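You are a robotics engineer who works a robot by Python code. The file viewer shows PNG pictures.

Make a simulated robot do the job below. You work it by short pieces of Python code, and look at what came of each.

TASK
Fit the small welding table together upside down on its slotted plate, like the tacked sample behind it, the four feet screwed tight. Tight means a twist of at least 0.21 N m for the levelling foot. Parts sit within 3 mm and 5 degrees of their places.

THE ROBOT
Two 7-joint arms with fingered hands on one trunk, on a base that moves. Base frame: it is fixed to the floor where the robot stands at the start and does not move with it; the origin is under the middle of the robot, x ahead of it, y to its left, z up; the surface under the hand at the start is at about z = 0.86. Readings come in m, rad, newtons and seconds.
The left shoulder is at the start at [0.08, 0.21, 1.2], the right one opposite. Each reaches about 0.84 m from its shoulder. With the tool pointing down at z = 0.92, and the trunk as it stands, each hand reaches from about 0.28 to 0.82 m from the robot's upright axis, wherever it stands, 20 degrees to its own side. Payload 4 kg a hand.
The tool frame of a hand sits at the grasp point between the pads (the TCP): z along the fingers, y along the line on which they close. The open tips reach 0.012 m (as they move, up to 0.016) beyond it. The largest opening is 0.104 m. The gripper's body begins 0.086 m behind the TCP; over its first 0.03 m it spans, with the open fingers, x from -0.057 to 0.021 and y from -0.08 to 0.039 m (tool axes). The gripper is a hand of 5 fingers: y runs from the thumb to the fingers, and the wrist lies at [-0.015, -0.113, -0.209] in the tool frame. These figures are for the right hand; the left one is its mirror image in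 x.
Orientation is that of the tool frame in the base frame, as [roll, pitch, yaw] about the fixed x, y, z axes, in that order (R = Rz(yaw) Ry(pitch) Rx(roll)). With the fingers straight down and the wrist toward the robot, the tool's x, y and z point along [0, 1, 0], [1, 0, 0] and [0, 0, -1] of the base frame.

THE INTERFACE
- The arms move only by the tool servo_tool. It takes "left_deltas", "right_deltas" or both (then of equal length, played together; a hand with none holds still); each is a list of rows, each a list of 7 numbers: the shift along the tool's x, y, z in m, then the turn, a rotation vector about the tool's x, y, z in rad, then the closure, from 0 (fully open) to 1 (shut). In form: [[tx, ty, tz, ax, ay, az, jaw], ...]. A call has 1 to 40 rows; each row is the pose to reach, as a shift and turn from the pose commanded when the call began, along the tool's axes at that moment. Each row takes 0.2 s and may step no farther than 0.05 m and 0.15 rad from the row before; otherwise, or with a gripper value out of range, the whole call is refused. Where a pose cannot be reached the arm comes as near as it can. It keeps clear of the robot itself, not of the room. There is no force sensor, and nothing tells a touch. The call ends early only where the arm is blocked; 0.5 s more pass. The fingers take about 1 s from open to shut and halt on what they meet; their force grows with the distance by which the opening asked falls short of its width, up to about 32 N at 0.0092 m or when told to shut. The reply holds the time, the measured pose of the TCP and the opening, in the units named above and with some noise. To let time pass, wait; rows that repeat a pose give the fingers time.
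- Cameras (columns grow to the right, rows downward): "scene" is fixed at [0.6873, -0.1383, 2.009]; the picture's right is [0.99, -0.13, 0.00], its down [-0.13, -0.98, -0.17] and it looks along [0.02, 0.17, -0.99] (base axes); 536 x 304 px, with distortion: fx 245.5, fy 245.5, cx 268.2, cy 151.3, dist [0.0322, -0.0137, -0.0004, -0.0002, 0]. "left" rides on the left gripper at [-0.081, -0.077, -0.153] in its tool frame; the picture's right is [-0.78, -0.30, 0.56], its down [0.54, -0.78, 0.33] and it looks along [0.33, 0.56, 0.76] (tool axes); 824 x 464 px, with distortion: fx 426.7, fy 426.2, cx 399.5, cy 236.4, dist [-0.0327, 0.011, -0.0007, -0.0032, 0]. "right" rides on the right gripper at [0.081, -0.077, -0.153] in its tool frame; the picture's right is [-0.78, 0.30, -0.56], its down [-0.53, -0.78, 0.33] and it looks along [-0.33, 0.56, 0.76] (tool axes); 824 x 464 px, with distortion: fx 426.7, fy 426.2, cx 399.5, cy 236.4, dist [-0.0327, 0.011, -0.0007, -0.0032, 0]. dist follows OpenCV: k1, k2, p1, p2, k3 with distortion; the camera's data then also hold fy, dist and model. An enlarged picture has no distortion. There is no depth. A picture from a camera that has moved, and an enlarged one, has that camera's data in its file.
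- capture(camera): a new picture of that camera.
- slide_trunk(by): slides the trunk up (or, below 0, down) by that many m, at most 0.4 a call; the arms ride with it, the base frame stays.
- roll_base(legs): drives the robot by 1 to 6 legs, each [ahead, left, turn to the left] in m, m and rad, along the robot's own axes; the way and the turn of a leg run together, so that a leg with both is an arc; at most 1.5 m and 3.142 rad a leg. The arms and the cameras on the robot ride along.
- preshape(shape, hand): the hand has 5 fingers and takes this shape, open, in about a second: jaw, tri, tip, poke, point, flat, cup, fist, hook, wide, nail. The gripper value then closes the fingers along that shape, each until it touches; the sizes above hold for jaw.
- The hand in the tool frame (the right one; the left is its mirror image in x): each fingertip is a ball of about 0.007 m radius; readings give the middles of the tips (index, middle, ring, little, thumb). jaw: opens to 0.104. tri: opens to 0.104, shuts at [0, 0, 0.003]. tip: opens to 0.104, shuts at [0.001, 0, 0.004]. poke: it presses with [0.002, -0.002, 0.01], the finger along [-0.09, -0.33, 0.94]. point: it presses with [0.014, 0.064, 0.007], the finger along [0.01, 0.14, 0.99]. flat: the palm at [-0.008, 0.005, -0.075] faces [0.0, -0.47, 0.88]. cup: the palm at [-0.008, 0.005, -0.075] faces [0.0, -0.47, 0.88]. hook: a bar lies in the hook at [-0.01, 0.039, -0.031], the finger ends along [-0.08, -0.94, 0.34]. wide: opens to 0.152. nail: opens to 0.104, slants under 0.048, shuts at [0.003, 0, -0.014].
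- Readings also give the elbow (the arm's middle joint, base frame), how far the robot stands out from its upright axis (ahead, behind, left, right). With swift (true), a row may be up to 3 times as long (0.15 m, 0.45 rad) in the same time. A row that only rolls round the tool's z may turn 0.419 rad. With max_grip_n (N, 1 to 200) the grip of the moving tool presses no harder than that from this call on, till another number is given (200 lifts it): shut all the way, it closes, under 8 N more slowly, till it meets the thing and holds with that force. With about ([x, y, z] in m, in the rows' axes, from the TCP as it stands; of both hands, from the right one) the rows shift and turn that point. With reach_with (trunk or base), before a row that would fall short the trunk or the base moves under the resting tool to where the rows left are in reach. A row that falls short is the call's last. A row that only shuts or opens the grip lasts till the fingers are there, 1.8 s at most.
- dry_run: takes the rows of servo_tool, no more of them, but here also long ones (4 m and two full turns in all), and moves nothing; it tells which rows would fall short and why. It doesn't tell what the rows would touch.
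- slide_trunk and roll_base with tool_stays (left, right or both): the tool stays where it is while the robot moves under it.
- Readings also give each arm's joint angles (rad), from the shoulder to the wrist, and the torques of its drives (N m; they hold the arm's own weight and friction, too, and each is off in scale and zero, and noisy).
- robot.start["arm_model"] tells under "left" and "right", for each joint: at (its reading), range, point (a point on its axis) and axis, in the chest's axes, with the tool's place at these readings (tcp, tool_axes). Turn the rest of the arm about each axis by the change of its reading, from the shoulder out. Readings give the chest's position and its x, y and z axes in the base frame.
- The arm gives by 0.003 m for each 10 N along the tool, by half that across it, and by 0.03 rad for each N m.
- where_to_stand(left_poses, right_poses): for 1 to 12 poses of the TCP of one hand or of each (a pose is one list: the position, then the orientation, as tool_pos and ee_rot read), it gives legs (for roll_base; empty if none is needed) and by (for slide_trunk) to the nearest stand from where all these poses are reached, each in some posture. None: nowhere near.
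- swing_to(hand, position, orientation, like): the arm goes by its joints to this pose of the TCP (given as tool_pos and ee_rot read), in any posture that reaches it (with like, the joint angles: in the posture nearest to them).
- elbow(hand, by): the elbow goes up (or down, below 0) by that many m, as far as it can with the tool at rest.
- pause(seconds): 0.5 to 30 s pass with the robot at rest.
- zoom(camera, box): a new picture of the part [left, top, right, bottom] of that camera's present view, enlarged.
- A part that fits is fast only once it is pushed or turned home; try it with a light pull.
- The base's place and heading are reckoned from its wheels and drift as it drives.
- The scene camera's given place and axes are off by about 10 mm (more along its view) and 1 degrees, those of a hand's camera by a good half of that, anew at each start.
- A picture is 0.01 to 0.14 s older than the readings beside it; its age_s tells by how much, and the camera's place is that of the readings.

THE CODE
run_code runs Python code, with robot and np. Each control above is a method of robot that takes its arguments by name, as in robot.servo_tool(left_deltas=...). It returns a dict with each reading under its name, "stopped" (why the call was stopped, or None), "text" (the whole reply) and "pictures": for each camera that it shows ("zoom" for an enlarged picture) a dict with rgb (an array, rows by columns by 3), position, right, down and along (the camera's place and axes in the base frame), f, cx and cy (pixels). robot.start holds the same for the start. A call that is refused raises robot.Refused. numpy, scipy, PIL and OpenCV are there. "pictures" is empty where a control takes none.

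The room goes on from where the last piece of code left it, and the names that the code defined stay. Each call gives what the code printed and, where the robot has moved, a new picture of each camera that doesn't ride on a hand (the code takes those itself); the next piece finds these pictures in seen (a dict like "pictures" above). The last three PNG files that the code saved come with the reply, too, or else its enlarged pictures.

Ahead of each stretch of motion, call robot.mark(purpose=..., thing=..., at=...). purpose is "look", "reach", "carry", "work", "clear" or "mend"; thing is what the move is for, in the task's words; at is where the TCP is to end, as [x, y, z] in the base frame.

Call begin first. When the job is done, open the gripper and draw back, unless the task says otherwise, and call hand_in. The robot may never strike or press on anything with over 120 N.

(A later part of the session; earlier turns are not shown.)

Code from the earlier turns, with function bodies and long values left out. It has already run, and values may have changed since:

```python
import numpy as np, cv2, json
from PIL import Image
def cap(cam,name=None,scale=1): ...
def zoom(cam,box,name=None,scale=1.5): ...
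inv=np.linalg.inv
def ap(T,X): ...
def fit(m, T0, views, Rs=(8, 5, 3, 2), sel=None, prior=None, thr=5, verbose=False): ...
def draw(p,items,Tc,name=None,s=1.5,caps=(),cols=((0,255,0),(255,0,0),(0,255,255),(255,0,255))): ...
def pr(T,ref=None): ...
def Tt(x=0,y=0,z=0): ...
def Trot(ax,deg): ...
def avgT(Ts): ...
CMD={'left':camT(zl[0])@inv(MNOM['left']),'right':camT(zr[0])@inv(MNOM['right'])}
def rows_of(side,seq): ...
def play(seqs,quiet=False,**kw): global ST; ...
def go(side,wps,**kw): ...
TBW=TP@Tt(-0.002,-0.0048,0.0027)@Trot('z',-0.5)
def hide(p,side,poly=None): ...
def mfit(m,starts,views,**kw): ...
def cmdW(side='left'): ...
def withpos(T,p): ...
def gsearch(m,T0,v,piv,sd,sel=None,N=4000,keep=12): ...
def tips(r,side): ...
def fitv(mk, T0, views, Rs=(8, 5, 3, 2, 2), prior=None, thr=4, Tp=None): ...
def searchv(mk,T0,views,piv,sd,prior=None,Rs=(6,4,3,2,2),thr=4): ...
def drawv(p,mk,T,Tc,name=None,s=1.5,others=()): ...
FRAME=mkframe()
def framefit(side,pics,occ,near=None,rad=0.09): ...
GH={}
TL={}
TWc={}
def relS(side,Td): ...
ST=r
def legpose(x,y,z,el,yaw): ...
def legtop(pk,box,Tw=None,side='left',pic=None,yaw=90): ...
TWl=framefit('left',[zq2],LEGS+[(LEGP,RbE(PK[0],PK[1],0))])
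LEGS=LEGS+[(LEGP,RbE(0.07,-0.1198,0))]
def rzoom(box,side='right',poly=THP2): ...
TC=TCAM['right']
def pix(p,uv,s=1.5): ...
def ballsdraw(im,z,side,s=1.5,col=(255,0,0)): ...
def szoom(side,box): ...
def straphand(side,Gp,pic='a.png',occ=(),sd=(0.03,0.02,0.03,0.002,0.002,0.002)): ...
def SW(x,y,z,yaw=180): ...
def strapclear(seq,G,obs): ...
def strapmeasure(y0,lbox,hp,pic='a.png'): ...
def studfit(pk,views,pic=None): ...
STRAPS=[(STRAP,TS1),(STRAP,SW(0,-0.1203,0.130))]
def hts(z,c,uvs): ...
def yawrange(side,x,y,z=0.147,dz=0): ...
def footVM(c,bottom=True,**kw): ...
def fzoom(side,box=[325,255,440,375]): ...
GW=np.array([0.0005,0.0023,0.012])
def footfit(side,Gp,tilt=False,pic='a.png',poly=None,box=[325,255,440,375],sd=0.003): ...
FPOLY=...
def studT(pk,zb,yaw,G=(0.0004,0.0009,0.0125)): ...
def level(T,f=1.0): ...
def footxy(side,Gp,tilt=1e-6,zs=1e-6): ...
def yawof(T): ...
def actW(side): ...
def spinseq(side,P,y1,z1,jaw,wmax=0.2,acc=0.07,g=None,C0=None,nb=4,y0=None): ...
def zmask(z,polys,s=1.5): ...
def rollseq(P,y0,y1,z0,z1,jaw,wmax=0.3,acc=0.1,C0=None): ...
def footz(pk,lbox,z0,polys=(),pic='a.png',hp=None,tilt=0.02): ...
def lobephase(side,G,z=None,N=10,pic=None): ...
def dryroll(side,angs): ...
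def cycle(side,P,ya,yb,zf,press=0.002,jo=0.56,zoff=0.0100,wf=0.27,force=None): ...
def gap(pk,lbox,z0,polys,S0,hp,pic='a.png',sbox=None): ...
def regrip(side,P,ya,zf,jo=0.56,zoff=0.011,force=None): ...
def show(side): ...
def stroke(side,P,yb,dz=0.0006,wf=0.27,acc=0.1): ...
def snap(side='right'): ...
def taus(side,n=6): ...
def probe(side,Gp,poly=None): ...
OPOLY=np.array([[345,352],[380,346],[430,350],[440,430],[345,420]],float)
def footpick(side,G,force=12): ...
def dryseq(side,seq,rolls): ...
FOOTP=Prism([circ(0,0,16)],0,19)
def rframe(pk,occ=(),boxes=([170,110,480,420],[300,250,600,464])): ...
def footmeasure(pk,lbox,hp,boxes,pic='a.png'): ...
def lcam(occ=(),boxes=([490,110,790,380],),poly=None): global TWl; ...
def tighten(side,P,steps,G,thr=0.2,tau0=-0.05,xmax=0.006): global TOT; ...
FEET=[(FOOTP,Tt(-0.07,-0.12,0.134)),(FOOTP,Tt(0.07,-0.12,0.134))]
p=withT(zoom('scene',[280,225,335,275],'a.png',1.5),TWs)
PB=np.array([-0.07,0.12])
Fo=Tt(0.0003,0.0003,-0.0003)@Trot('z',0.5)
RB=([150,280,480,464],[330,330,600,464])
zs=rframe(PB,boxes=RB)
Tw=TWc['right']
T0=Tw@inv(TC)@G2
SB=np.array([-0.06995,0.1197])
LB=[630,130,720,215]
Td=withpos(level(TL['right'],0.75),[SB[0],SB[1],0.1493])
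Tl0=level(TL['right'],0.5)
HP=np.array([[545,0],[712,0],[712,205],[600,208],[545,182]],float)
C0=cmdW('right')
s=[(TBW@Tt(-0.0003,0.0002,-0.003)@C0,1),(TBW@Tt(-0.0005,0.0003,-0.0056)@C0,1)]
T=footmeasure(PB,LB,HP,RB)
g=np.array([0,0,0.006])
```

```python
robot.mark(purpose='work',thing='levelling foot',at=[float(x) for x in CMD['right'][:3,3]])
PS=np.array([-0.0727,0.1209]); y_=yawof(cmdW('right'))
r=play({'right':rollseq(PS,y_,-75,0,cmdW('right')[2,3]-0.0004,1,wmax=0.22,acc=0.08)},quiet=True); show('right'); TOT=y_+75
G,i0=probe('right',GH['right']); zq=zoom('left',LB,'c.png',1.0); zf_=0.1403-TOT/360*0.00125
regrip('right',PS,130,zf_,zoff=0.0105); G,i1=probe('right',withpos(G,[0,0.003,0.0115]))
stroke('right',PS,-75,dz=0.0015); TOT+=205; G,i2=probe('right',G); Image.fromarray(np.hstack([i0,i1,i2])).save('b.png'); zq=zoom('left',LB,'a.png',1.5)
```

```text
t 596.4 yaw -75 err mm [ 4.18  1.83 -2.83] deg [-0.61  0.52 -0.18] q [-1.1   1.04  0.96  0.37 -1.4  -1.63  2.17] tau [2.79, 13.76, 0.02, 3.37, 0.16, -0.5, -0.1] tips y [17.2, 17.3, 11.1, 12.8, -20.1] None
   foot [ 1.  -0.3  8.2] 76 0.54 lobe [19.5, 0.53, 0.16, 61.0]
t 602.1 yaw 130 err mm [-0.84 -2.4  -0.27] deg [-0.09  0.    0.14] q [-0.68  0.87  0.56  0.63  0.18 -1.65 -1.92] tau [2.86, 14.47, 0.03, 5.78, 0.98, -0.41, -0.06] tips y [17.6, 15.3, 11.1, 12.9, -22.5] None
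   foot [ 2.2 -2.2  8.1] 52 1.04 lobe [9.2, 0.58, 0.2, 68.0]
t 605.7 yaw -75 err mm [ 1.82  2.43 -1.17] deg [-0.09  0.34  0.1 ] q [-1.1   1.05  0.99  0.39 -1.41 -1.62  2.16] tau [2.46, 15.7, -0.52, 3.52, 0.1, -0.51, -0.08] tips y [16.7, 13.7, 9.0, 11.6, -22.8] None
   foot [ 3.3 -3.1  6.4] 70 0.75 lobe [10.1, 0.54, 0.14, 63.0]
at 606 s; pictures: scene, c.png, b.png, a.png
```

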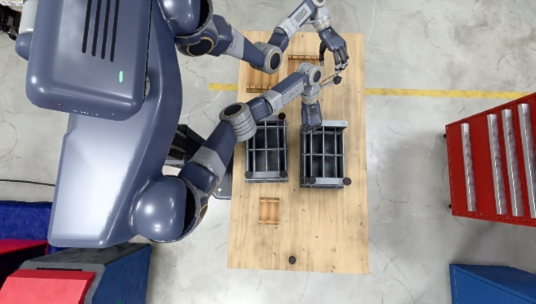

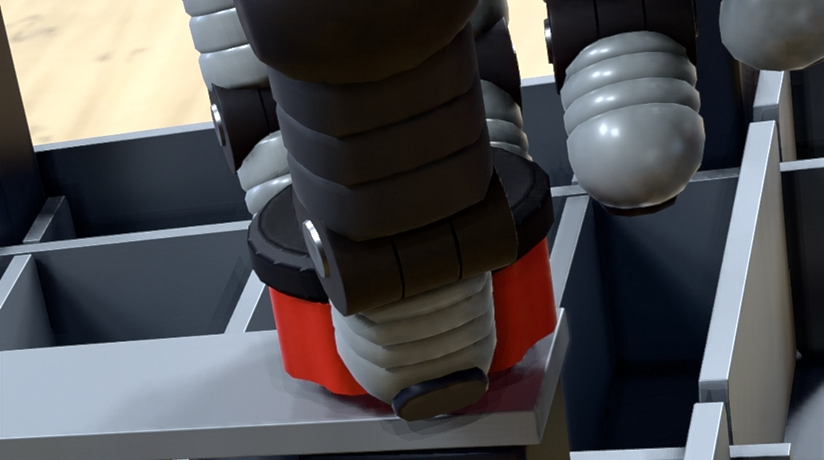

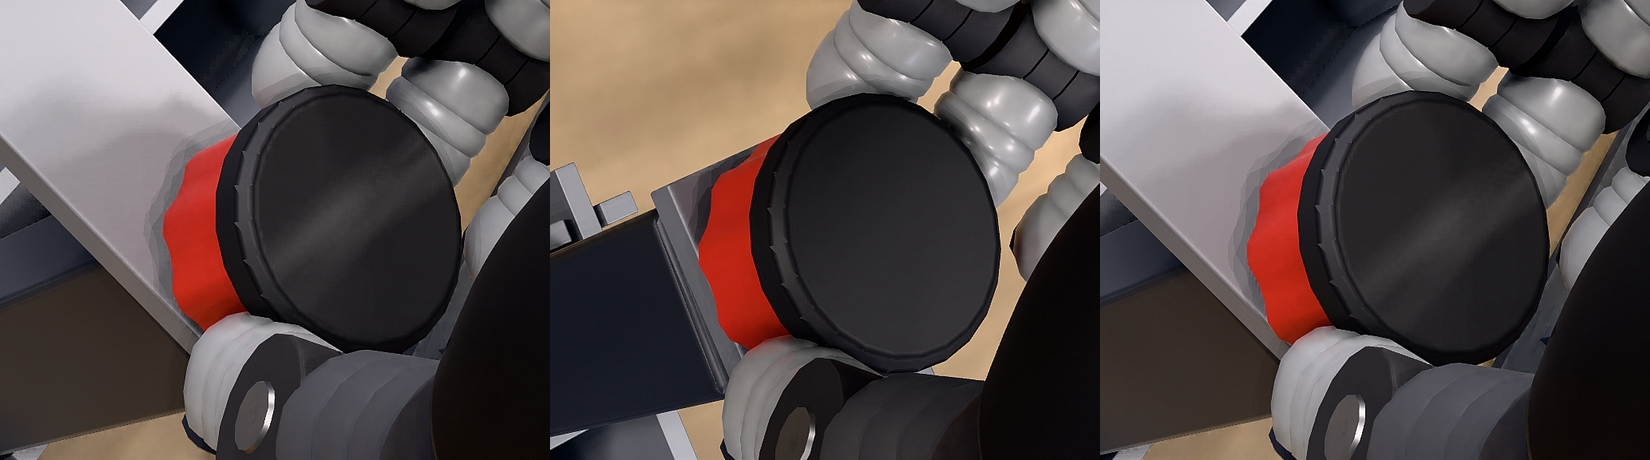

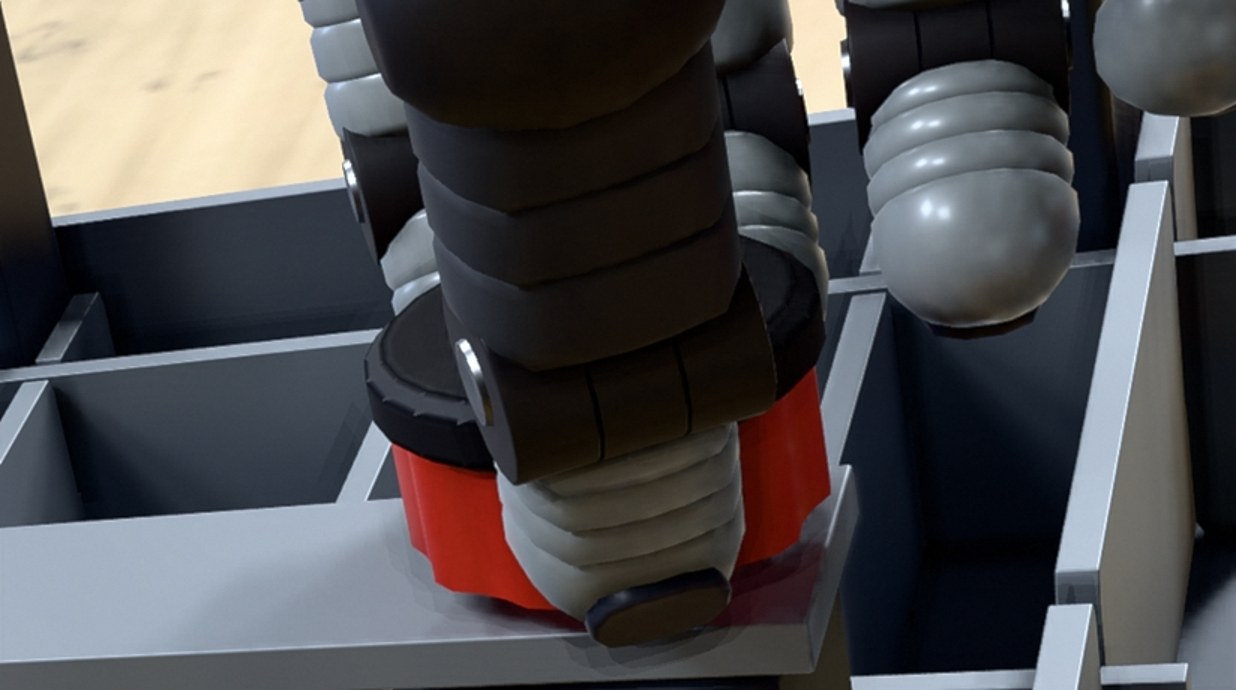

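```python
PS=np.array([-0.0712,0.1201]); Gnom=Tt(0.0005,0.002,0.0115)@Trot('x',180)
HP=np.array([[560,0],[770,0],[770,170],[712,175],[712,212],[640,215],[630,160],[560,120]],float)
PLb=[[(330,0),(900,0),(900,230),(745,230),(790,400),(750,430),(750,640),(600,665),(490,560),(485,470),(450,340),(430,280),(370,290)]]
zf_=0.1403-TOT/360*0.00125; print('TOT',TOT,zf_)
gap(SB,LB,zf_,PLb,STRAPS[0][1],HP,pic=None)
for k in range(2):
    r=cycle('right',PS,130,-75,zf_,press=0.0007,zoff=0.0107); TOT+=205; zf_=0.1403-TOT/360*0.00125
    print('TOT',round(TOT),'expect %.1f'%(zf_*1e3)); zm=gap(SB,LB,zf_,PLb,STRAPS[0][1],HP,pic='ac'[k]+'.png'); G,i0=probe('right',Gnom)
    if r['stopped'] or abs(G[0,3])>0.0045 or r['right_gripper_width']<0.017: print('check'); break
Image.fromarray(i0).save('b.png')
```

```text
TOT 368.4994874509473 0.13902048789079532
frame mm [-0.24  2.33 -0.  ] deg [ 0.44 -0.47  0.46] 2745 2328 0.59 [0.33 0.44 0.16 0.03 0.08 0.05]
strap mm [  0.05 120.31 130.08] deg [   0.      0.13 -179.48] foot [-68.36 119.67 138.16] 50 33 0.68
rows 31 dt 8.4 err mm [ 1.92  0.88 -0.28] deg [-0.09  0.11  0.04] q [-1.1   1.06  1.02  0.36 -1.45 -1.62  2.16] tau [3.0, 15.99, -1.52, 4.36, -0.82, -0.64, 0.0] tips y [19.3, 18.1, 12.6, 14.9, -18.9] None
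TOT 573 expect 138.3
frame mm [0.35 2.67 0.43] deg [ 0.33 -0.22  0.49] 2760 2477 0.46 [0.24 0.28 0.12 0.02 0.06 0.04]
strap mm [  0.88 118.38 130.09] deg [   0.      0.13 -178.76] foot [-69.4  116.86 137.59] 51 38 0.49
   foot [-0.1  3.1 11.3] 93 0.43 lobe [28.8, 0.32, 0.41, 63.0]
rows 31 dt 8.3 err mm [1.44 0.64 0.41] deg [0.03 0.11 0.04] q [-1.1   1.06  1.05  0.38 -1.47 -1.61  2.16] tau [3.55, 15.86, -1.57, 4.29, -0.78, -0.63, 0.02] tips y [19.3, 17.7, 12.6, 15.1, -18.9] None
TOT 778 expect 137.6
frame mm [0.49 2.59 0.53] deg [ 0.33 -0.23  0.49] 2715 2402 0.45 [0.24 0.27 0.12 0.02 0.06 0.04]
strap mm [  0.7  118.62 130.09] deg [   0.      0.13 -178.55] foot [-68.03 116.84 136.9 ] 49 32 0.7
   foot [ 0.8  2.3 10.8] 89 0.51 lobe [12.1, 0.6, 0.31, 66.0]
at 622 s; pictures: scene, a.png, c.png, b.png
```

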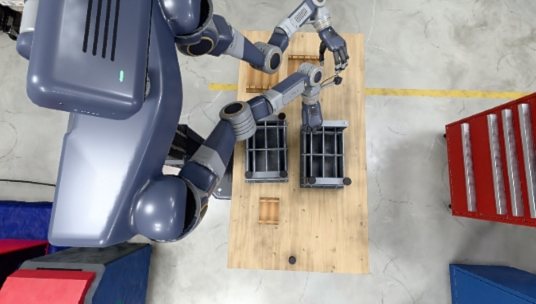

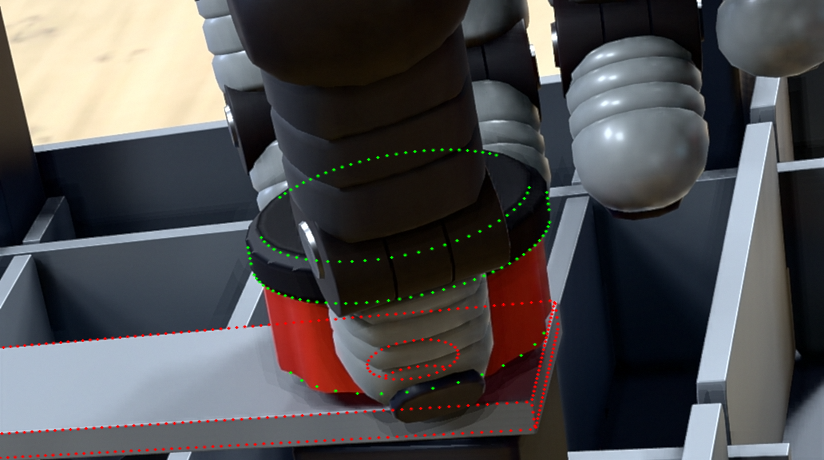

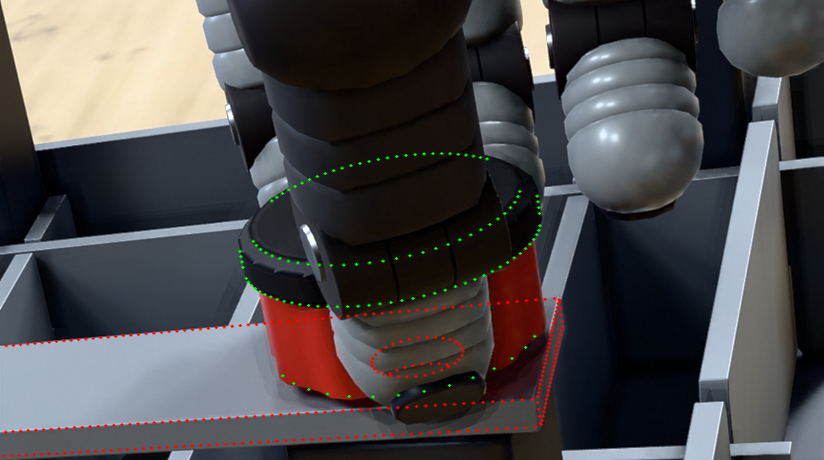

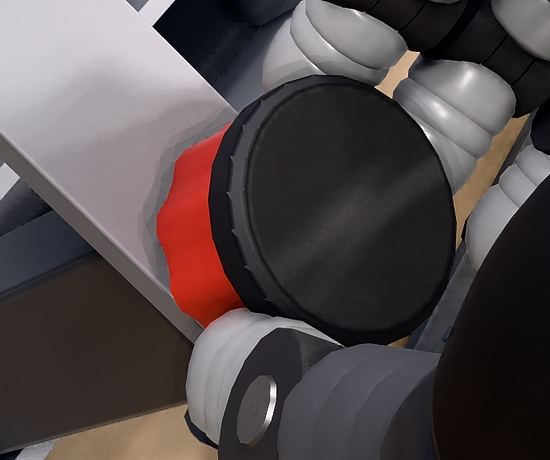

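```python
PS=np.array([-0.0716,0.1208])
for k in range(3):
    r=cycle('right',PS,130,-75,zf_,press=0.0007,zoff=0.0109); TOT+=205; zf_=0.1403-TOT/360*0.00125
    print('TOT',round(TOT),'expect %.1f'%(zf_*1e3)); zm=gap(SB,LB,zf_,PLb,STRAPS[0][1],HP,pic='a.png'); G,i0=probe('right',Gnom)
    if r['stopped'] or abs(G[0,3])>0.0045 or r['right_gripper_width']<0.017 or r['right_joint torques'][6]>0.1: print('check'); break
Image.fromarray(i0).save('b.png')
```

```text
rows 31 dt 8.5 err mm [ 1.08 -0.23 -0.  ] deg [-0.44  0.4  -0.13] q [-1.1   1.06  1.07  0.37 -1.5  -1.61  2.17] tau [3.57, 15.93, -1.39, 4.65, -0.78, -0.59, -0.01] tips y [18.7, 16.7, 12.6, 15.1, -18.9] None
TOT 983 expect 136.9
frame mm [0.37 2.8  0.51] deg [ 0.3 -0.2  0.5] 2734 2417 0.44 [0.22 0.26 0.11 0.02 0.05 0.04]
strap mm [  0.65 119.13 130.09] deg [   0.      0.13 -179.05] foot [-68.28 117.96 136.16] 52 40 0.53
   foot [ 1.4  2.7 10.9] 95 0.48 lobe [35.1, 0.49, 0.43, 66.0]
rows 31 dt 8.6 err mm [ 2.18  1.06 -0.51] deg [-0.09 -0.06  0.39] q [-1.09  1.07  1.09  0.34 -1.51 -1.61  2.18] tau [2.8, 15.97, -1.34, 4.32, -0.75, -0.82, 0.01] tips y [19.6, 17.1, 13.5, 15.7, -18.7] None
TOT 1188 expect 136.2
frame mm [0.33 2.63 0.43] deg [ 0.3  -0.2   0.49] 2732 2425 0.44 [0.22 0.26 0.11 0.02 0.05 0.04]
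strap mm [  1.53 118.66 130.09] deg [   0.      0.13 -178.65] foot [-67.14 117.01 135.16] 49 36 0.55
   foot [ 1.8  3.  10.5] 92 0.54 lobe [13.6, 0.54, 0.26, 65.0]
rows 31 dt 8.3 err mm [ 2.15  1.36 -0.73] deg [-0.26  0.29  0.04] q [-1.1   1.07  1.09  0.35 -1.52 -1.6   2.18] tau [2.85, 16.23, -1.3, 3.97, -0.41, -0.39, -0.03] tips y [18.7, 16.0, 10.7, 13.0, -20.1] None
TOT 1393 expect 135.5
frame mm [0.39 2.6  0.41] deg [ 0.29 -0.2   0.49] 2731 2396 0.43 [0.23 0.26 0.11 0.02 0.05 0.04]
strap mm [  1.   119.48 130.09] deg [   0.      0.13 -179.3 ] foot [-68.16 118.62 134.58] 52 39 0.63
   foot [ 1.5  1.2 10.5] 89 0.48 lobe [0.2, 0.56, 0.38, 67.0]
at 648 s; pictures: scene, a.png, b.png
```

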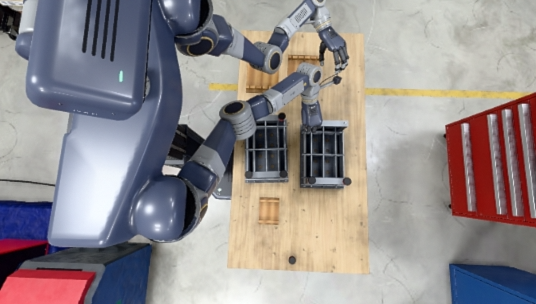

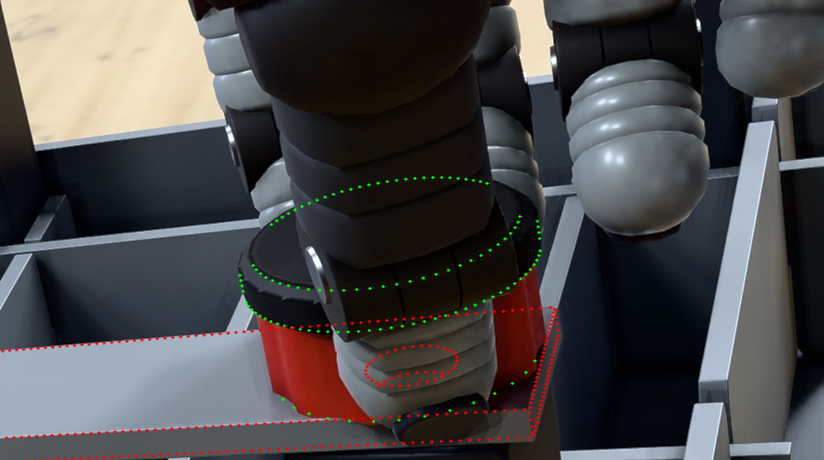

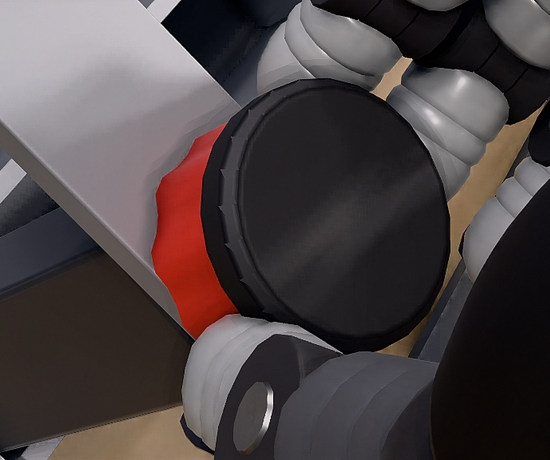

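```python
regrip('right',PS,125,0.1346,zoff=0.0115,force=32); G,i0=probe('right',Gnom)
G=tighten('right',PS,[90,22,22,22,22],G,thr=0.11)
```

```text
t 652.9 yaw 125 err mm [-0.89 -0.83 -1.2 ] deg [ 0.15 -0.17  0.19] q [-0.73  0.84  0.68  0.7   0.12 -1.62 -1.89] tau [3.2, 14.29, -0.17, 5.5, 0.99, -0.46, -0.07] tips y [19.1, 16.0, 12.5, 15.1, -20.1] None
   foot [ 1.3  1.2 10.2] 72 0.66 lobe [16.2, 0.42, 0.34, 68.0]
TOT 1483 t 655.4 yaw 35 err mm [-0.51  1.15 -1.91] deg [-0.55 -0.23  0.21] q [-1.47  0.51  1.12  1.37 -0.3  -0.96 -0.26] tau [3.9, 8.94, -1.4, 7.36, -0.07, 0.89, -0.05] tips y [19.1, 15.6, 11.7, 12.6, -16.7] None
   thumb [-1.4, -16.7, 1.3]
   foot [ 0.3  4.2 11.7] 72 0.66 lobe [6.9, 0.61, 0.36, 70.0]
TOT 1505 t 656.6 yaw 13 err mm [-1.29  2.4  -1.89] deg [-0.61  0.17  0.04] q [-1.58  0.6   1.22  1.33 -0.72 -0.92  0.28] tau [3.67, 8.07, -1.8, 6.6, -0.48, 0.83, 0.08] tips y [19.1, 15.9, 11.7, 12.6, -18.0] None
   thumb [-1.0, -18.0, 2.0]
   foot [ 0.7  4.  11.7] 86 0.67 lobe [7.3, 0.57, 0.34, 68.0]
at 657 s; pictures: scene, a.png
```

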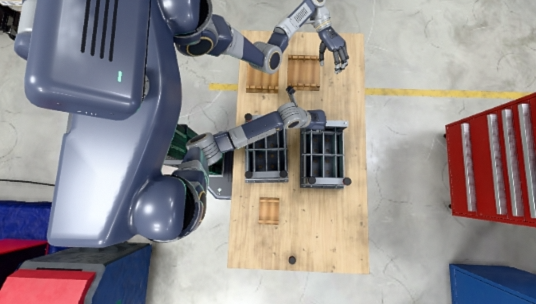

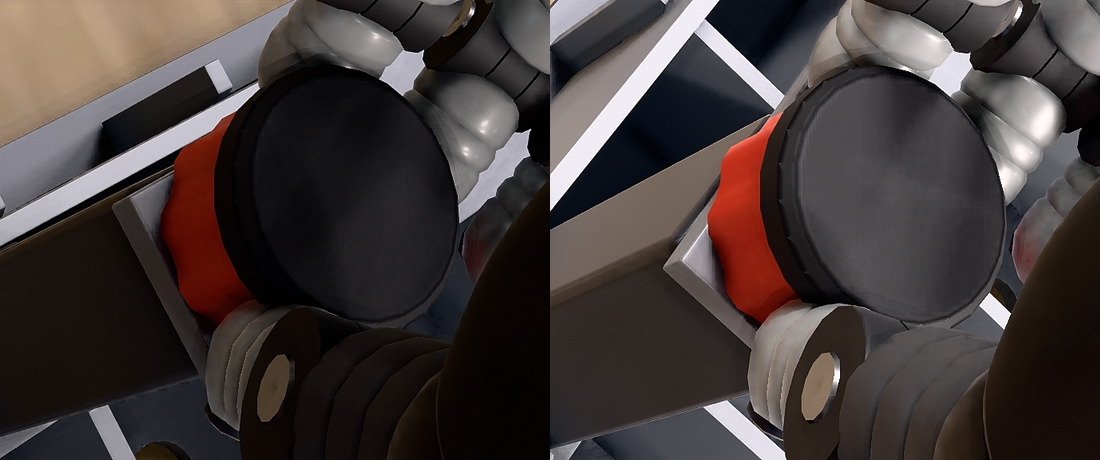

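```python
G=tighten('right',PS,[15,15,15,15],G,thr=0.19)
```

```text
TOT 1520 t 657.6 yaw -2 err mm [-0.38  2.39 -2.04] deg [-0.21  0.29 -0.12] q [-1.59  0.67  1.22  1.25 -1.   -0.98  0.65] tau [3.69, 9.28, -2.17, 6.84, -0.72, 0.46, 0.12] tips y [19.1, 15.9, 11.7, 12.6, -17.4] None
   thumb [-1.6, -17.4, 2.2]
   foot [ 0.6  3.3 10.7] 96 0.62 lobe [5.0, 0.58, 0.28, 70.0]
TOT 1535 t 658.7 yaw -17 err mm [-1.27  1.84 -0.79] deg [-0.32  0.11 -0.23] q [-1.56  0.75  1.22  1.14 -1.23 -1.07  1.  ] tau [3.15, 10.93, -2.8, 6.63, -0.53, 0.71, 0.25] tips y [19.2, 13.0, 11.7, 12.6, -17.4] None
   thumb [-1.6, -17.4, 2.2]
   foot [4.4 2.4 9.9] 96 0.71 lobe [28.6, 0.52, 0.3, 80.0]
at 659 s; pictures: scene, a.png
```

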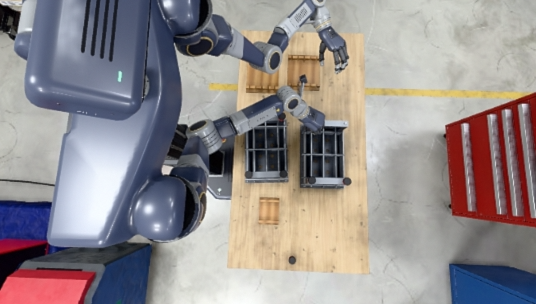

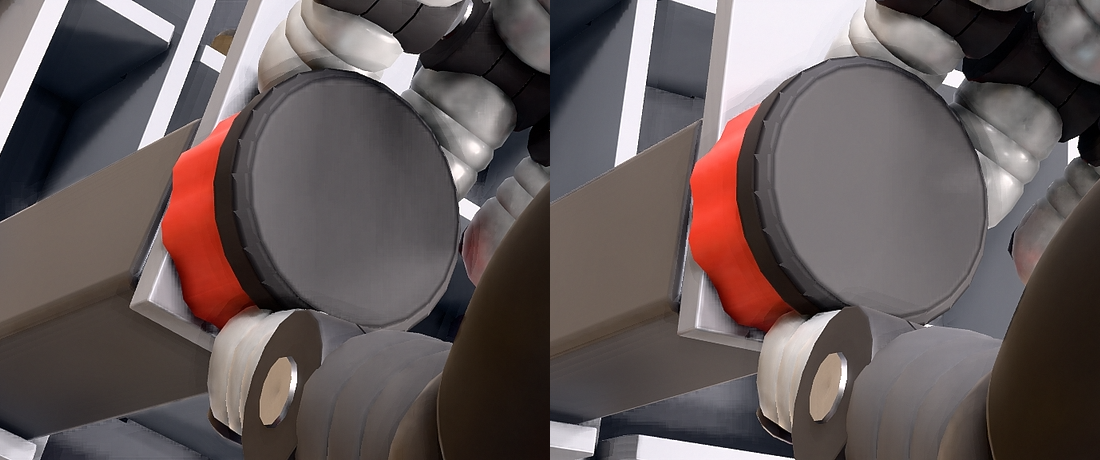

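```python
r=play({'right':[(CMD['right'],0.62)]},quiet=True); show('right')
G=footfit('right',Gnom,poly=OPOLY,pic='b.png'); print(lobephase('right',G))
d=G[:3,3]-np.array([-0.001,0.0026,0.011]); print(np.round(d*1e3,1))
```

```text
t 660.2 yaw -17 err mm [ 0.2   2.09 -1.29] deg [-0.15  0.34  0.18] q [-1.55  0.75  1.22  1.14 -1.23 -1.07  1.  ] tau [2.73, 10.51, -2.59, 5.61, -0.51, 0.27, -0.05] tips y [26.4, 25.9, 27.1, 29.6, -28.1] None
foot in hand mm [ 0.22  2.25 12.1 ] deg [180.   0.  -0.] 124 103 0.61 [0.   0.   0.   0.06 0.06 0.12]
(np.float64(29.7), np.float64(0.48), np.float64(0.07), 83)
[ 1.2 -0.3  1.1]
at 660 s; pictures: scene, b.png
```

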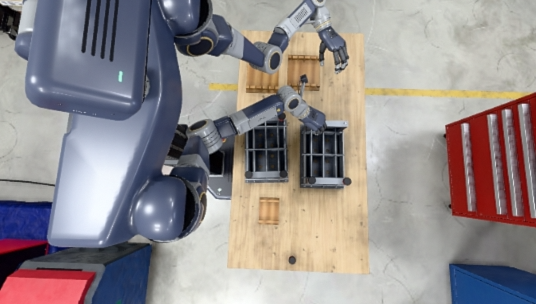

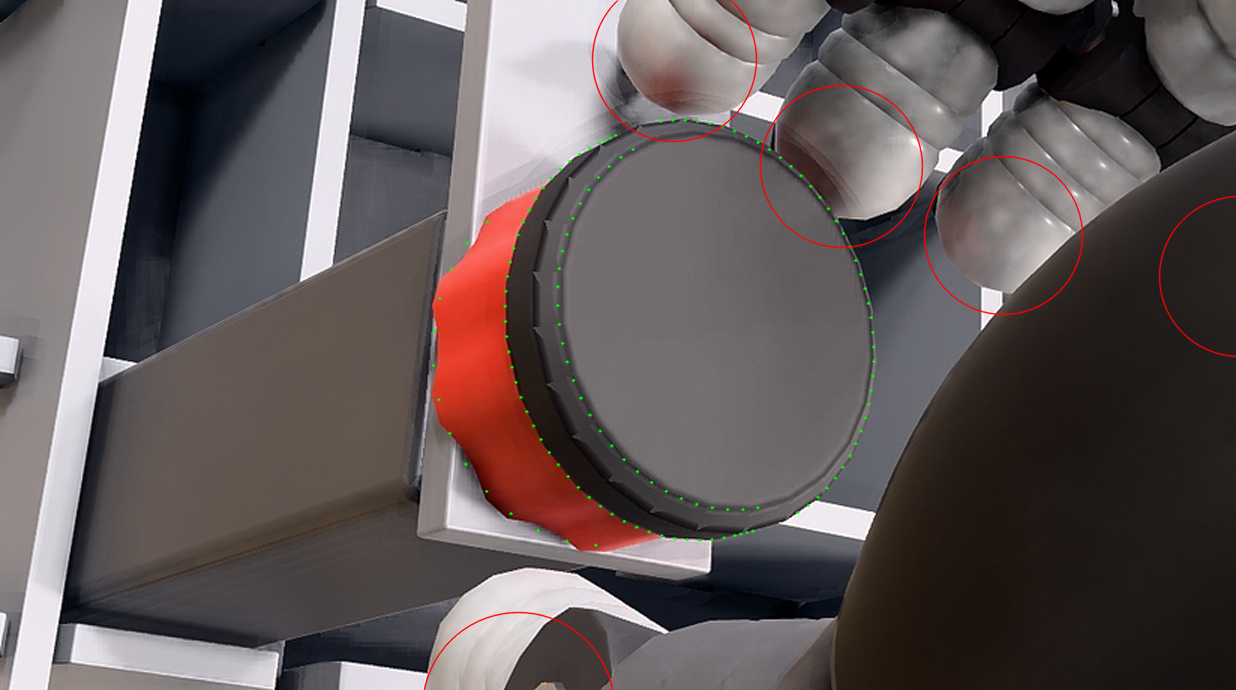

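```python
C1=CMD['right']@Tt(0.0008,0,0.0015); PS=(inv(TBW)@C1)[:2,3].copy()
r=play({'right':[(C1,0.62),(C1,1)]},quiet=True); show('right'); G,i0=probe('right',Gnom)
G=tighten('right',PS,[8,8,8,8],G,thr=0.33,xmax=0.0045)
```

```text
t 662.0 yaw -17 err mm [-1.06  0.76 -0.49] deg [-0.21  0.4   0.18] q [-1.55  0.75  1.21  1.13 -1.23 -1.07  1.01] tau [3.11, 9.95, -2.34, 6.33, -0.72, 0.54, -0.07] tips y [19.0, 17.3, 14.3, 15.8, -17.6] None
   foot [-0.9  4.3 10.3] 81 0.8 lobe [27.6, 0.4, 0.27, 58.0]
TOT 1543 t 662.5 yaw -25 err mm [-0.72  0.86 -0.59] deg [-0.44  0.4   0.2 ] q [-1.52  0.78  1.19  1.06 -1.32 -1.14  1.19] tau [3.3, 11.36, -2.66, 6.27, -0.83, 0.12, 0.01] tips y [19.0, 19.8, 14.3, 15.8, -17.0] None
   thumb [-2.4, -17.0, 1.5]
   foot [-2.9  5.4 11.1] 91 0.55 lobe [19.6, 0.48, 0.37, 63.0]
TOT 1551 t 663.2 yaw -33 err mm [ 0.11  0.98 -0.29] deg [-0.55  0.06 -0.24] q [-1.47  0.83  1.17  0.97 -1.4  -1.21  1.34] tau [4.02, 12.35, -2.24, 6.07, -0.98, -0.17, 0.06] tips y [17.8, 19.7, 14.3, 15.8, -16.3] None
   thumb [-3.8, -16.3, 1.4]
   foot [-4.   5.4 11.2] 88 0.52 lobe [12.5, 0.53, 0.39, 68.0]
TOT 1559 t 663.9 yaw -41 err mm [ 1.68  1.72 -0.19] deg [-0.26  0.17 -0.28] q [-1.41  0.87  1.15  0.88 -1.44 -1.29  1.5 ] tau [3.56, 11.64, -1.85, 6.38, -1.0, -0.68, 0.16] tips y [17.9, 20.2, 14.3, 15.8, -17.3] None
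   thumb [-5.6, -17.3, 1.6]
   foot [-3.8  5.3 10.8] 87 0.46 lobe [7.2, 0.56, 0.34, 71.0]
TOT 1567 t 665.0 yaw -49 err mm [ 1.76  5.81 -0.09] deg [-0.15  0.    0.03] q [-1.35  0.92  1.16  0.78 -1.51 -1.36  1.65] tau [0.34, 14.42, -2.16, 3.53, -0.01, -1.03, -0.17] tips y [6.2, 11.2, 14.3, 15.8, 14.0] None
   thumb [16.0, 14.0, -12.3]
   foot [-0.4  8.4 10.3] 34 0.69 lobe None
at 665 s; pictures: scene, a.png
```

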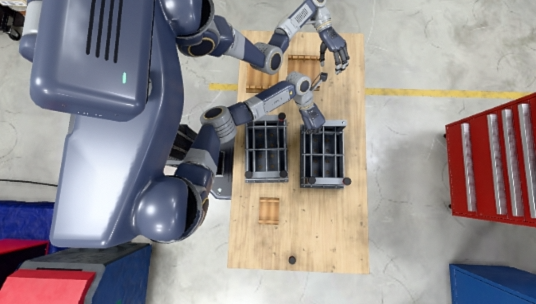

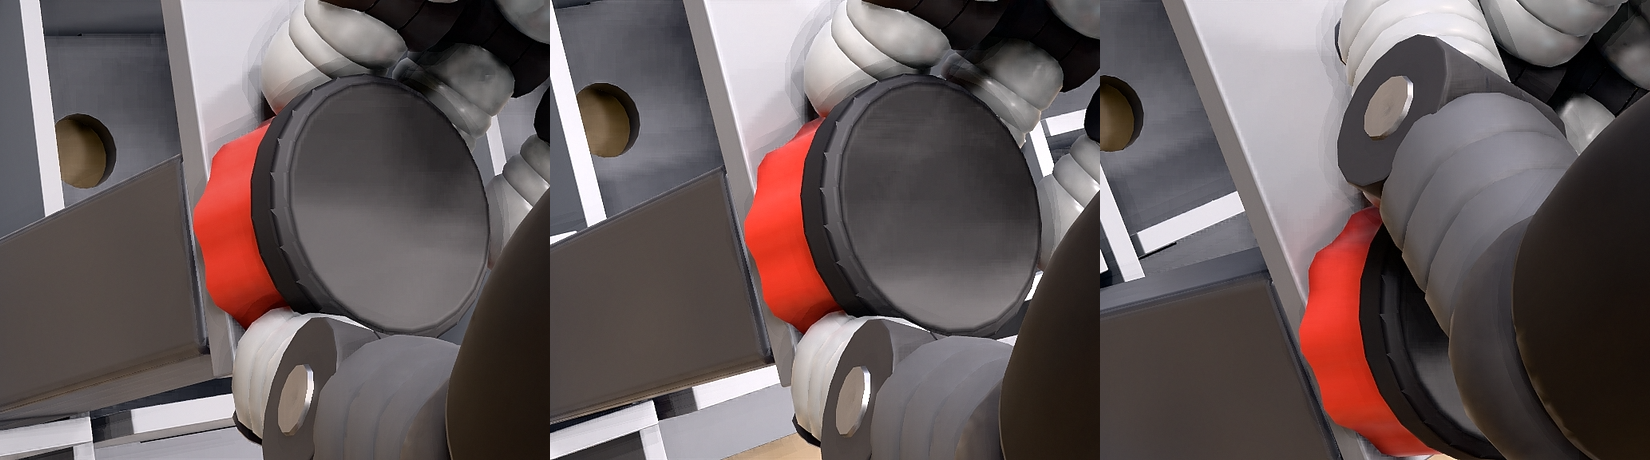

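```python
import inspect
show('right'); print(tips(ST,'right')); print('cmd',pr(cmdW('right')),'act',pr(actW('right')))
z1=zoom('left',[600,100,780,240]); z2=zoom('right',[250,180,560,400])
Image.fromarray(np.asarray(z1['rgb']).astype(np.uint8)).save('a.png'); Image.fromarray(np.asarray(z2['rgb']).astype(np.uint8)).save('b.png')
```

```text
t 665.0 yaw -49 err mm [ 1.76  5.81 -0.09] deg [-0.15  0.    0.03] q [-1.35  0.92  1.16  0.78 -1.51 -1.36  1.65] tau [0.34, 14.42, -2.16, 3.53, -0.01, -1.03, -0.17] tips y [6.2, 11.2, 14.3, 15.8, 14.0] None
[[3.1, 6.2, 0.0], [-12.3, 11.2, 0.1], [-27.2, 14.3, -0.4], [-42.4, 15.8, -12.6], [16.0, 14.0, -12.3]]
cmd mm [-71.37 121.57 144.11] deg [180.   0.  41.] act mm [-66.22 118.34 144.2 ] deg [179.85   0.    40.97]
at 666 s; pictures: a.png, b.png
```

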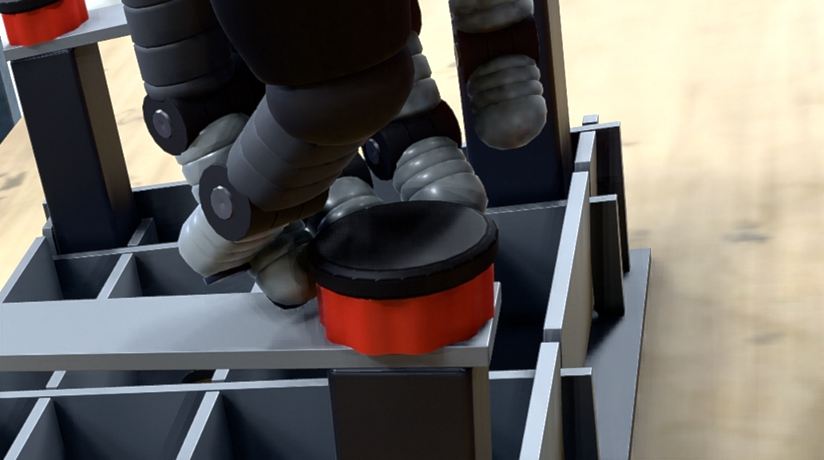

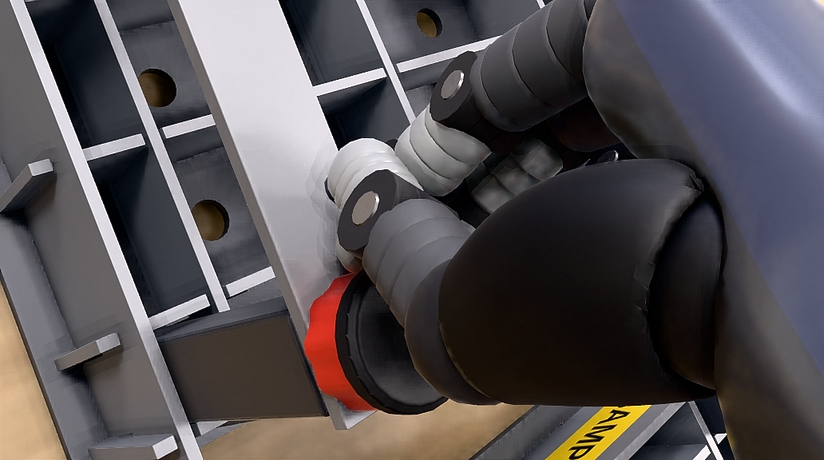

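```python
C0=CMD['right']
T1=C0@Tt(0.004,0.008,0); T2=C0@Tt(0.007,0.015,-0.003); T3=C0@Tt(0.007,0.016,-0.014); T4=C0@Tt(0.004,0.012,-0.026); T5=C0@Tt(0.001,0.004,-0.032)
sq=[(T1,1),(T2,1),(T3,1),(T4,0.9),(T5,0.7),(C0@Tt(0,0,-0.033),0.56)]
print(robot.dry_run(right_deltas=rows_of('right',sq))['text'][:200])
robot.mark(purpose='mend',thing='levelling foot',at=[float(v) for v in sq[-1][0][:3,3]])
r=play({'right':sq}); show('right'); print(tips(r,'right'))
z1=zoom('left',[600,100,780,240]); z2=zoom('right',[250,180,560,400])
Image.fromarray(np.asarray(z1['rgb']).astype(np.uint8)).save('a.png'); Image.fromarray(np.asarray(z2['rgb']).astype(np.uint8)).save('b.png')
```

```text
every row is in reach
right fingertips at the last pose, as now bent (base frame): [[0.902, 0.108, 1.044], [0.888, 0.097, 1.043], [0.874, 0.09, 1.045], [0.862, 0.081, 1.057], [0.916, 0.107, 1.053]]
t 667.5 right rows 6 err mm [ 1.58  1.04 -1.59] deg [-0.03 -0.17 -0.03] open 0.0399 elbowW [-0.409  0.033  0.411] q [-1.388, 0.951, 1.147, 0.867, -1.496, -1.417, 1.569] chest 1.4592
t 667.5 yaw -49 err mm [ 1.58  1.04 -1.59] deg [-0.03 -0.17 -0.03] q [-1.39  0.95  1.15  0.87 -1.5  -1.42  1.57] tau [2.71, 13.58, -2.39, 4.79, -0.73, -0.17, -0.11] tips y [28.6, 30.6, 30.8, 29.6, -30.3] None
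[[6.2, 28.6, 3.6], [-10.5, 30.6, 4.6], [-26.4, 30.8, 0.1], [-42.3, 29.6, -11.3], [0.2, -30.3, 2.6]]
at 668 s; pictures: scene, a.png, b.png
```

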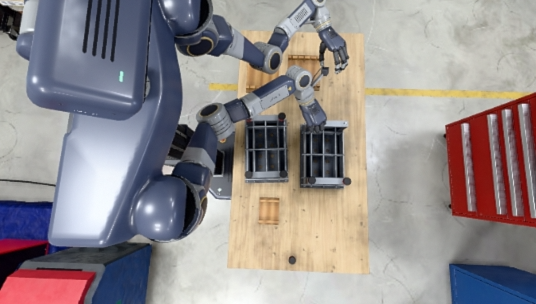

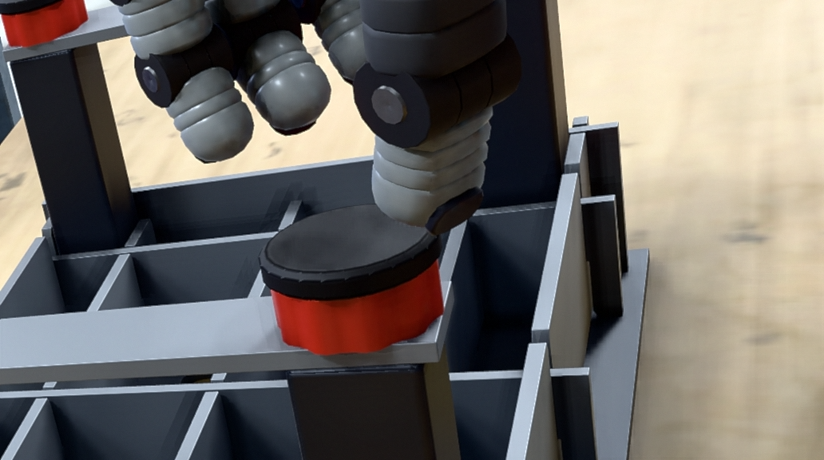

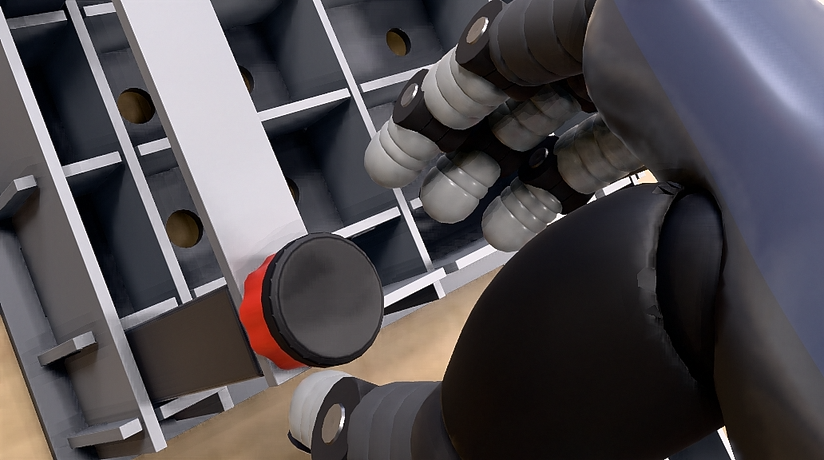

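```python
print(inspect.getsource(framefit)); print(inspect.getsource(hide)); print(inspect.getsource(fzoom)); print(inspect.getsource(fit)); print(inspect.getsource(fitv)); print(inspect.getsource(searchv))
print(len(FRAME),len(LEGS),len(STRAPS),len(FEET),pr(Fo))
for m,T in LEGS+STRAPS+FEET: print(pr(T))
p=cap('left'); draw(p,FRAME+LEGS+STRAPS+FEET,TWl,'a.png',1.5,cols=((0,255,0),))
p=cap('right'); Image.fromarray(np.asarray(p['rgb']).astype(np.uint8)).save('b.png')
```

```text
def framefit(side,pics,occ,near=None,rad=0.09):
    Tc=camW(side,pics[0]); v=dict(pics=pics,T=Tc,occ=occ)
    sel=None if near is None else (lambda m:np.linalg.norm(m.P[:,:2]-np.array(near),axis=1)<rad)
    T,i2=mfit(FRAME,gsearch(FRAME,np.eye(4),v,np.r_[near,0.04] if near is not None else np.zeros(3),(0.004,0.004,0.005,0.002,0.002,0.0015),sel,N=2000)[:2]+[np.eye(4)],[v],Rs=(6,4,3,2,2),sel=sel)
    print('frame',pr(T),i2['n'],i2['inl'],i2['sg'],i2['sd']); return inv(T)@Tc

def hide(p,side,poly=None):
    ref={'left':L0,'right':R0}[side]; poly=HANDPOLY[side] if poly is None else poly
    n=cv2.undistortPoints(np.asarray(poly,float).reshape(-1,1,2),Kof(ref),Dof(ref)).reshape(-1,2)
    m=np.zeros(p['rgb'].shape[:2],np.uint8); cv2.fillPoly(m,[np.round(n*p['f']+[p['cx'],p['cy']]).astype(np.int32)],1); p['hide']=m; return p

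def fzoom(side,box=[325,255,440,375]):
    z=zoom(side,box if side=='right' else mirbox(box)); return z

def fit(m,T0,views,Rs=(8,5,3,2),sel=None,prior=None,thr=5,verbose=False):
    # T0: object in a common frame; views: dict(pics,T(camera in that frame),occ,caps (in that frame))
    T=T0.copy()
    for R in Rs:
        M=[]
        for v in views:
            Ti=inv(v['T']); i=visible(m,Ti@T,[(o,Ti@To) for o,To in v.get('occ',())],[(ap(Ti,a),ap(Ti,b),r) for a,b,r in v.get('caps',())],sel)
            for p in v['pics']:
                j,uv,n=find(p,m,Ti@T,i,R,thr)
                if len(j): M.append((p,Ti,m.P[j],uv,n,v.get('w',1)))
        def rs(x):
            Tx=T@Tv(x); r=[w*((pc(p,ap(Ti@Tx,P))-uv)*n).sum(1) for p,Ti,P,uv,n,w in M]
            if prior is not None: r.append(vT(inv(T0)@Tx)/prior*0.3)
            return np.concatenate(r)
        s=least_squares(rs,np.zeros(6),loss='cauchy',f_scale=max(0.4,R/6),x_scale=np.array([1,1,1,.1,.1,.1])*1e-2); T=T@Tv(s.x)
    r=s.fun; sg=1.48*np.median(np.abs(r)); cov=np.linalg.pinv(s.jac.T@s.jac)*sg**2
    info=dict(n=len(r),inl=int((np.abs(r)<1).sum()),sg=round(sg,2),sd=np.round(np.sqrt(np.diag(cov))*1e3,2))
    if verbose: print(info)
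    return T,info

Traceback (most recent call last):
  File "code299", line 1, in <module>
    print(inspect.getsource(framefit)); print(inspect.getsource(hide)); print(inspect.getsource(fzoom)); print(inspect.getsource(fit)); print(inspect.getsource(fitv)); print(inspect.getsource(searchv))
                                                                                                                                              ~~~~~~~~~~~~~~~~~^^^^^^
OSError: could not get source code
at 668 s; pictures: none, as the robot has not moved
```

```python
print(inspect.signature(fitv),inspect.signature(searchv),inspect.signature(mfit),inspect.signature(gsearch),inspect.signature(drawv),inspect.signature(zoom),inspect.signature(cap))
print(len(FRAME),len(LEGS),len(STRAPS),len(FEET),pr(Fo))
for m,T in LEGS+STRAPS+FEET: print(pr(T))
zs=lcam()
FB=(FOOTP,Tt(-0.07,0.12,0.134)) 
draw(zs[0],FRAME+LEGS+STRAPS+FEET+[FB],TWl,'a.png',1.5,cols=((0,255,0),))
p=cap('right'); Image.fromarray(np.asarray(p['rgb']).astype(np.uint8)).save('b.png')
```

```text
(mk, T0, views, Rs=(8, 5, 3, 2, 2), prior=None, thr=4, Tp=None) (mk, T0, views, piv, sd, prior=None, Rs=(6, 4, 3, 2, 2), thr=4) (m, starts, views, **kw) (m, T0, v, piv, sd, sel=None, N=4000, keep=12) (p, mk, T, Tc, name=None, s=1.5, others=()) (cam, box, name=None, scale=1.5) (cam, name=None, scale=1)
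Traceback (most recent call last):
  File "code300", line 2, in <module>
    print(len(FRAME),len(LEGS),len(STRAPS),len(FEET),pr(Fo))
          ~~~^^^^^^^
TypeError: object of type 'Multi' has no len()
at 668 s; pictures: none, as the robot has not moved
```

```python
print(len(LEGS),len(STRAPS),len(FEET),pr(Fo))
for m,T in LEGS+STRAPS+FEET: print(pr(T))
zs=lcam()
FB=(FOOTP,Tt(-0.07,0.12,0.134)) 
draw(zs[0],[(FRAME,np.eye(4))]+LEGS+STRAPS+FEET+[FB],TWl,'a.png',1.5,cols=((0,255,0),))
p=cap('right'); Image.fromarray(np.asarray(p['rgb']).astype(np.uint8)).save('b.png')
```

```text
4 2 2 mm [ 0.3  0.3 -0.3] deg [0.  0.  0.5]
mm [ 69.9 120.2   0. ] deg [ 0.  0. 90.]
mm [-70.05 119.7    0.  ] deg [ 0.  0. 90.]
mm [ -70.  -119.9    0. ] deg [ 0.  0. 90.]
mm [  70.  -119.8    0. ] deg [ 0.  0. 90.]
mm [  0.38 119.5  130.09] deg [   0.      0.13 -179.5 ]
mm [   0.  -120.3  130. ] deg [  0.   0. 180.]
mm [ -70. -120.  134.] deg [0. 0. 0.]
mm [  70. -120.  134.] deg [0. 0. 0.]
frame mm [1.43 2.2  0.06] deg [ 0.26 -0.05  0.46] 3301 3014 0.4 [0.15 0.2  0.08 0.02 0.05 0.03]
at 668 s; pictures: a.png, b.png
```

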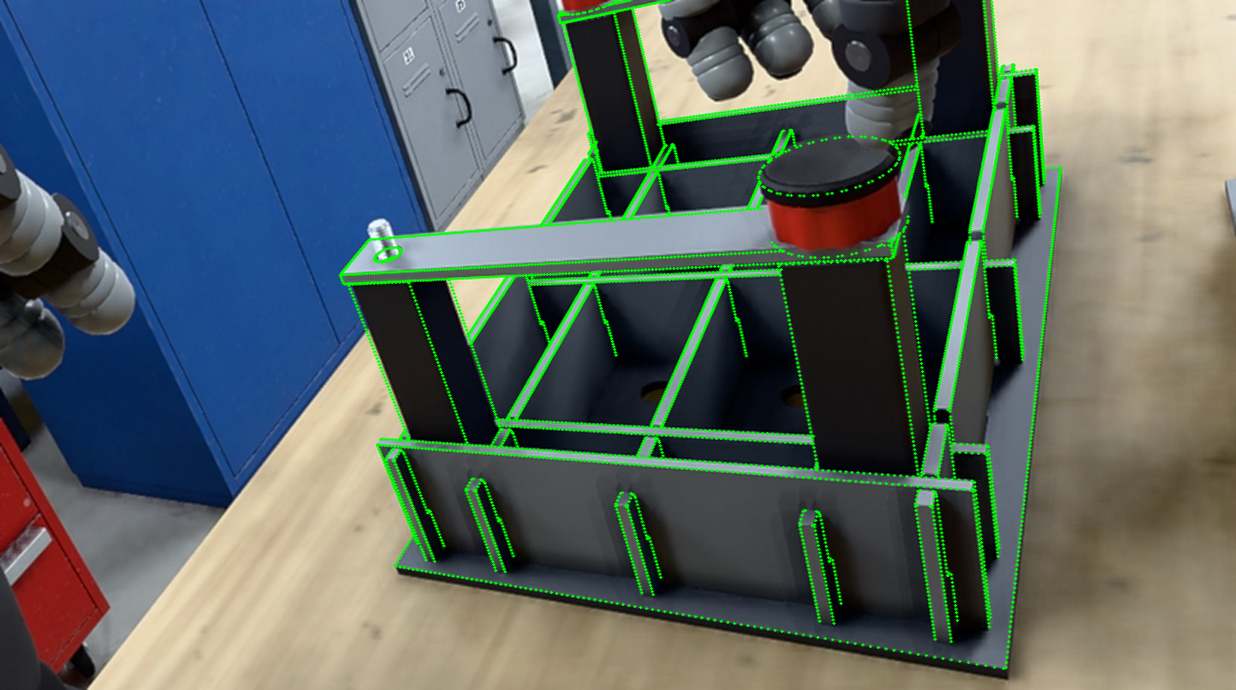

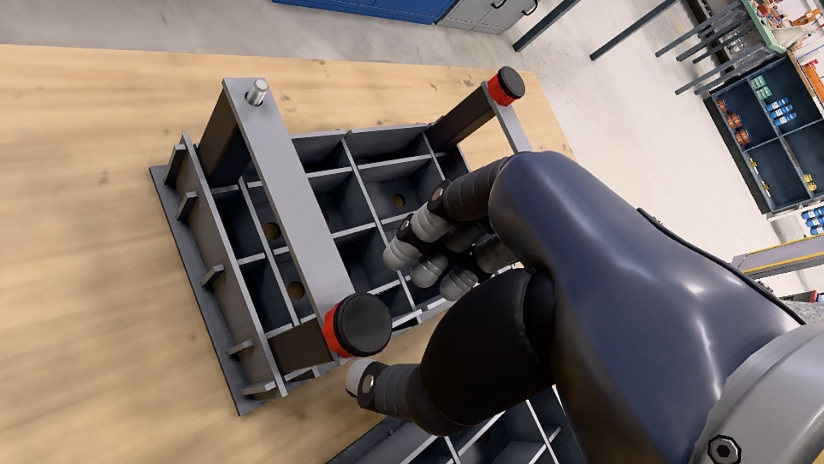

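```python
print(pr(Gnom),GW)
Gp=Tt(-0.001,0.0,0.0335)@Gnom
G=footfit('right',Gp,box=[300,275,415,380],poly=OPOLY)
for k in range(4):
    z=zoom('right',[300,275,415,380]); print(lobephase('right',G,z=z))
zq=zoom('left',[630,130,720,215]); Image.fromarray(np.asarray(zq['rgb']).astype(np.uint8)).save('b.png')
```

```text
mm [ 0.5  2.  11.5] deg [180.   0.   0.] [0.0005 0.0023 0.012 ]
foot in hand mm [-0.67  2.87 42.81] deg [180.  -0.   0.] 97 91 0.46 [0.   0.   0.   0.04 0.05 0.11]
(np.float64(3.9), np.float64(0.52), np.float64(0.07), 83)
(np.float64(3.9), np.float64(0.52), np.float64(0.07), 83)
(np.float64(3.9), np.float64(0.52), np.float64(0.07), 83)
(np.float64(3.9), np.float64(0.52), np.float64(0.07), 83)
at 668 s; pictures: a.png, b.png
```

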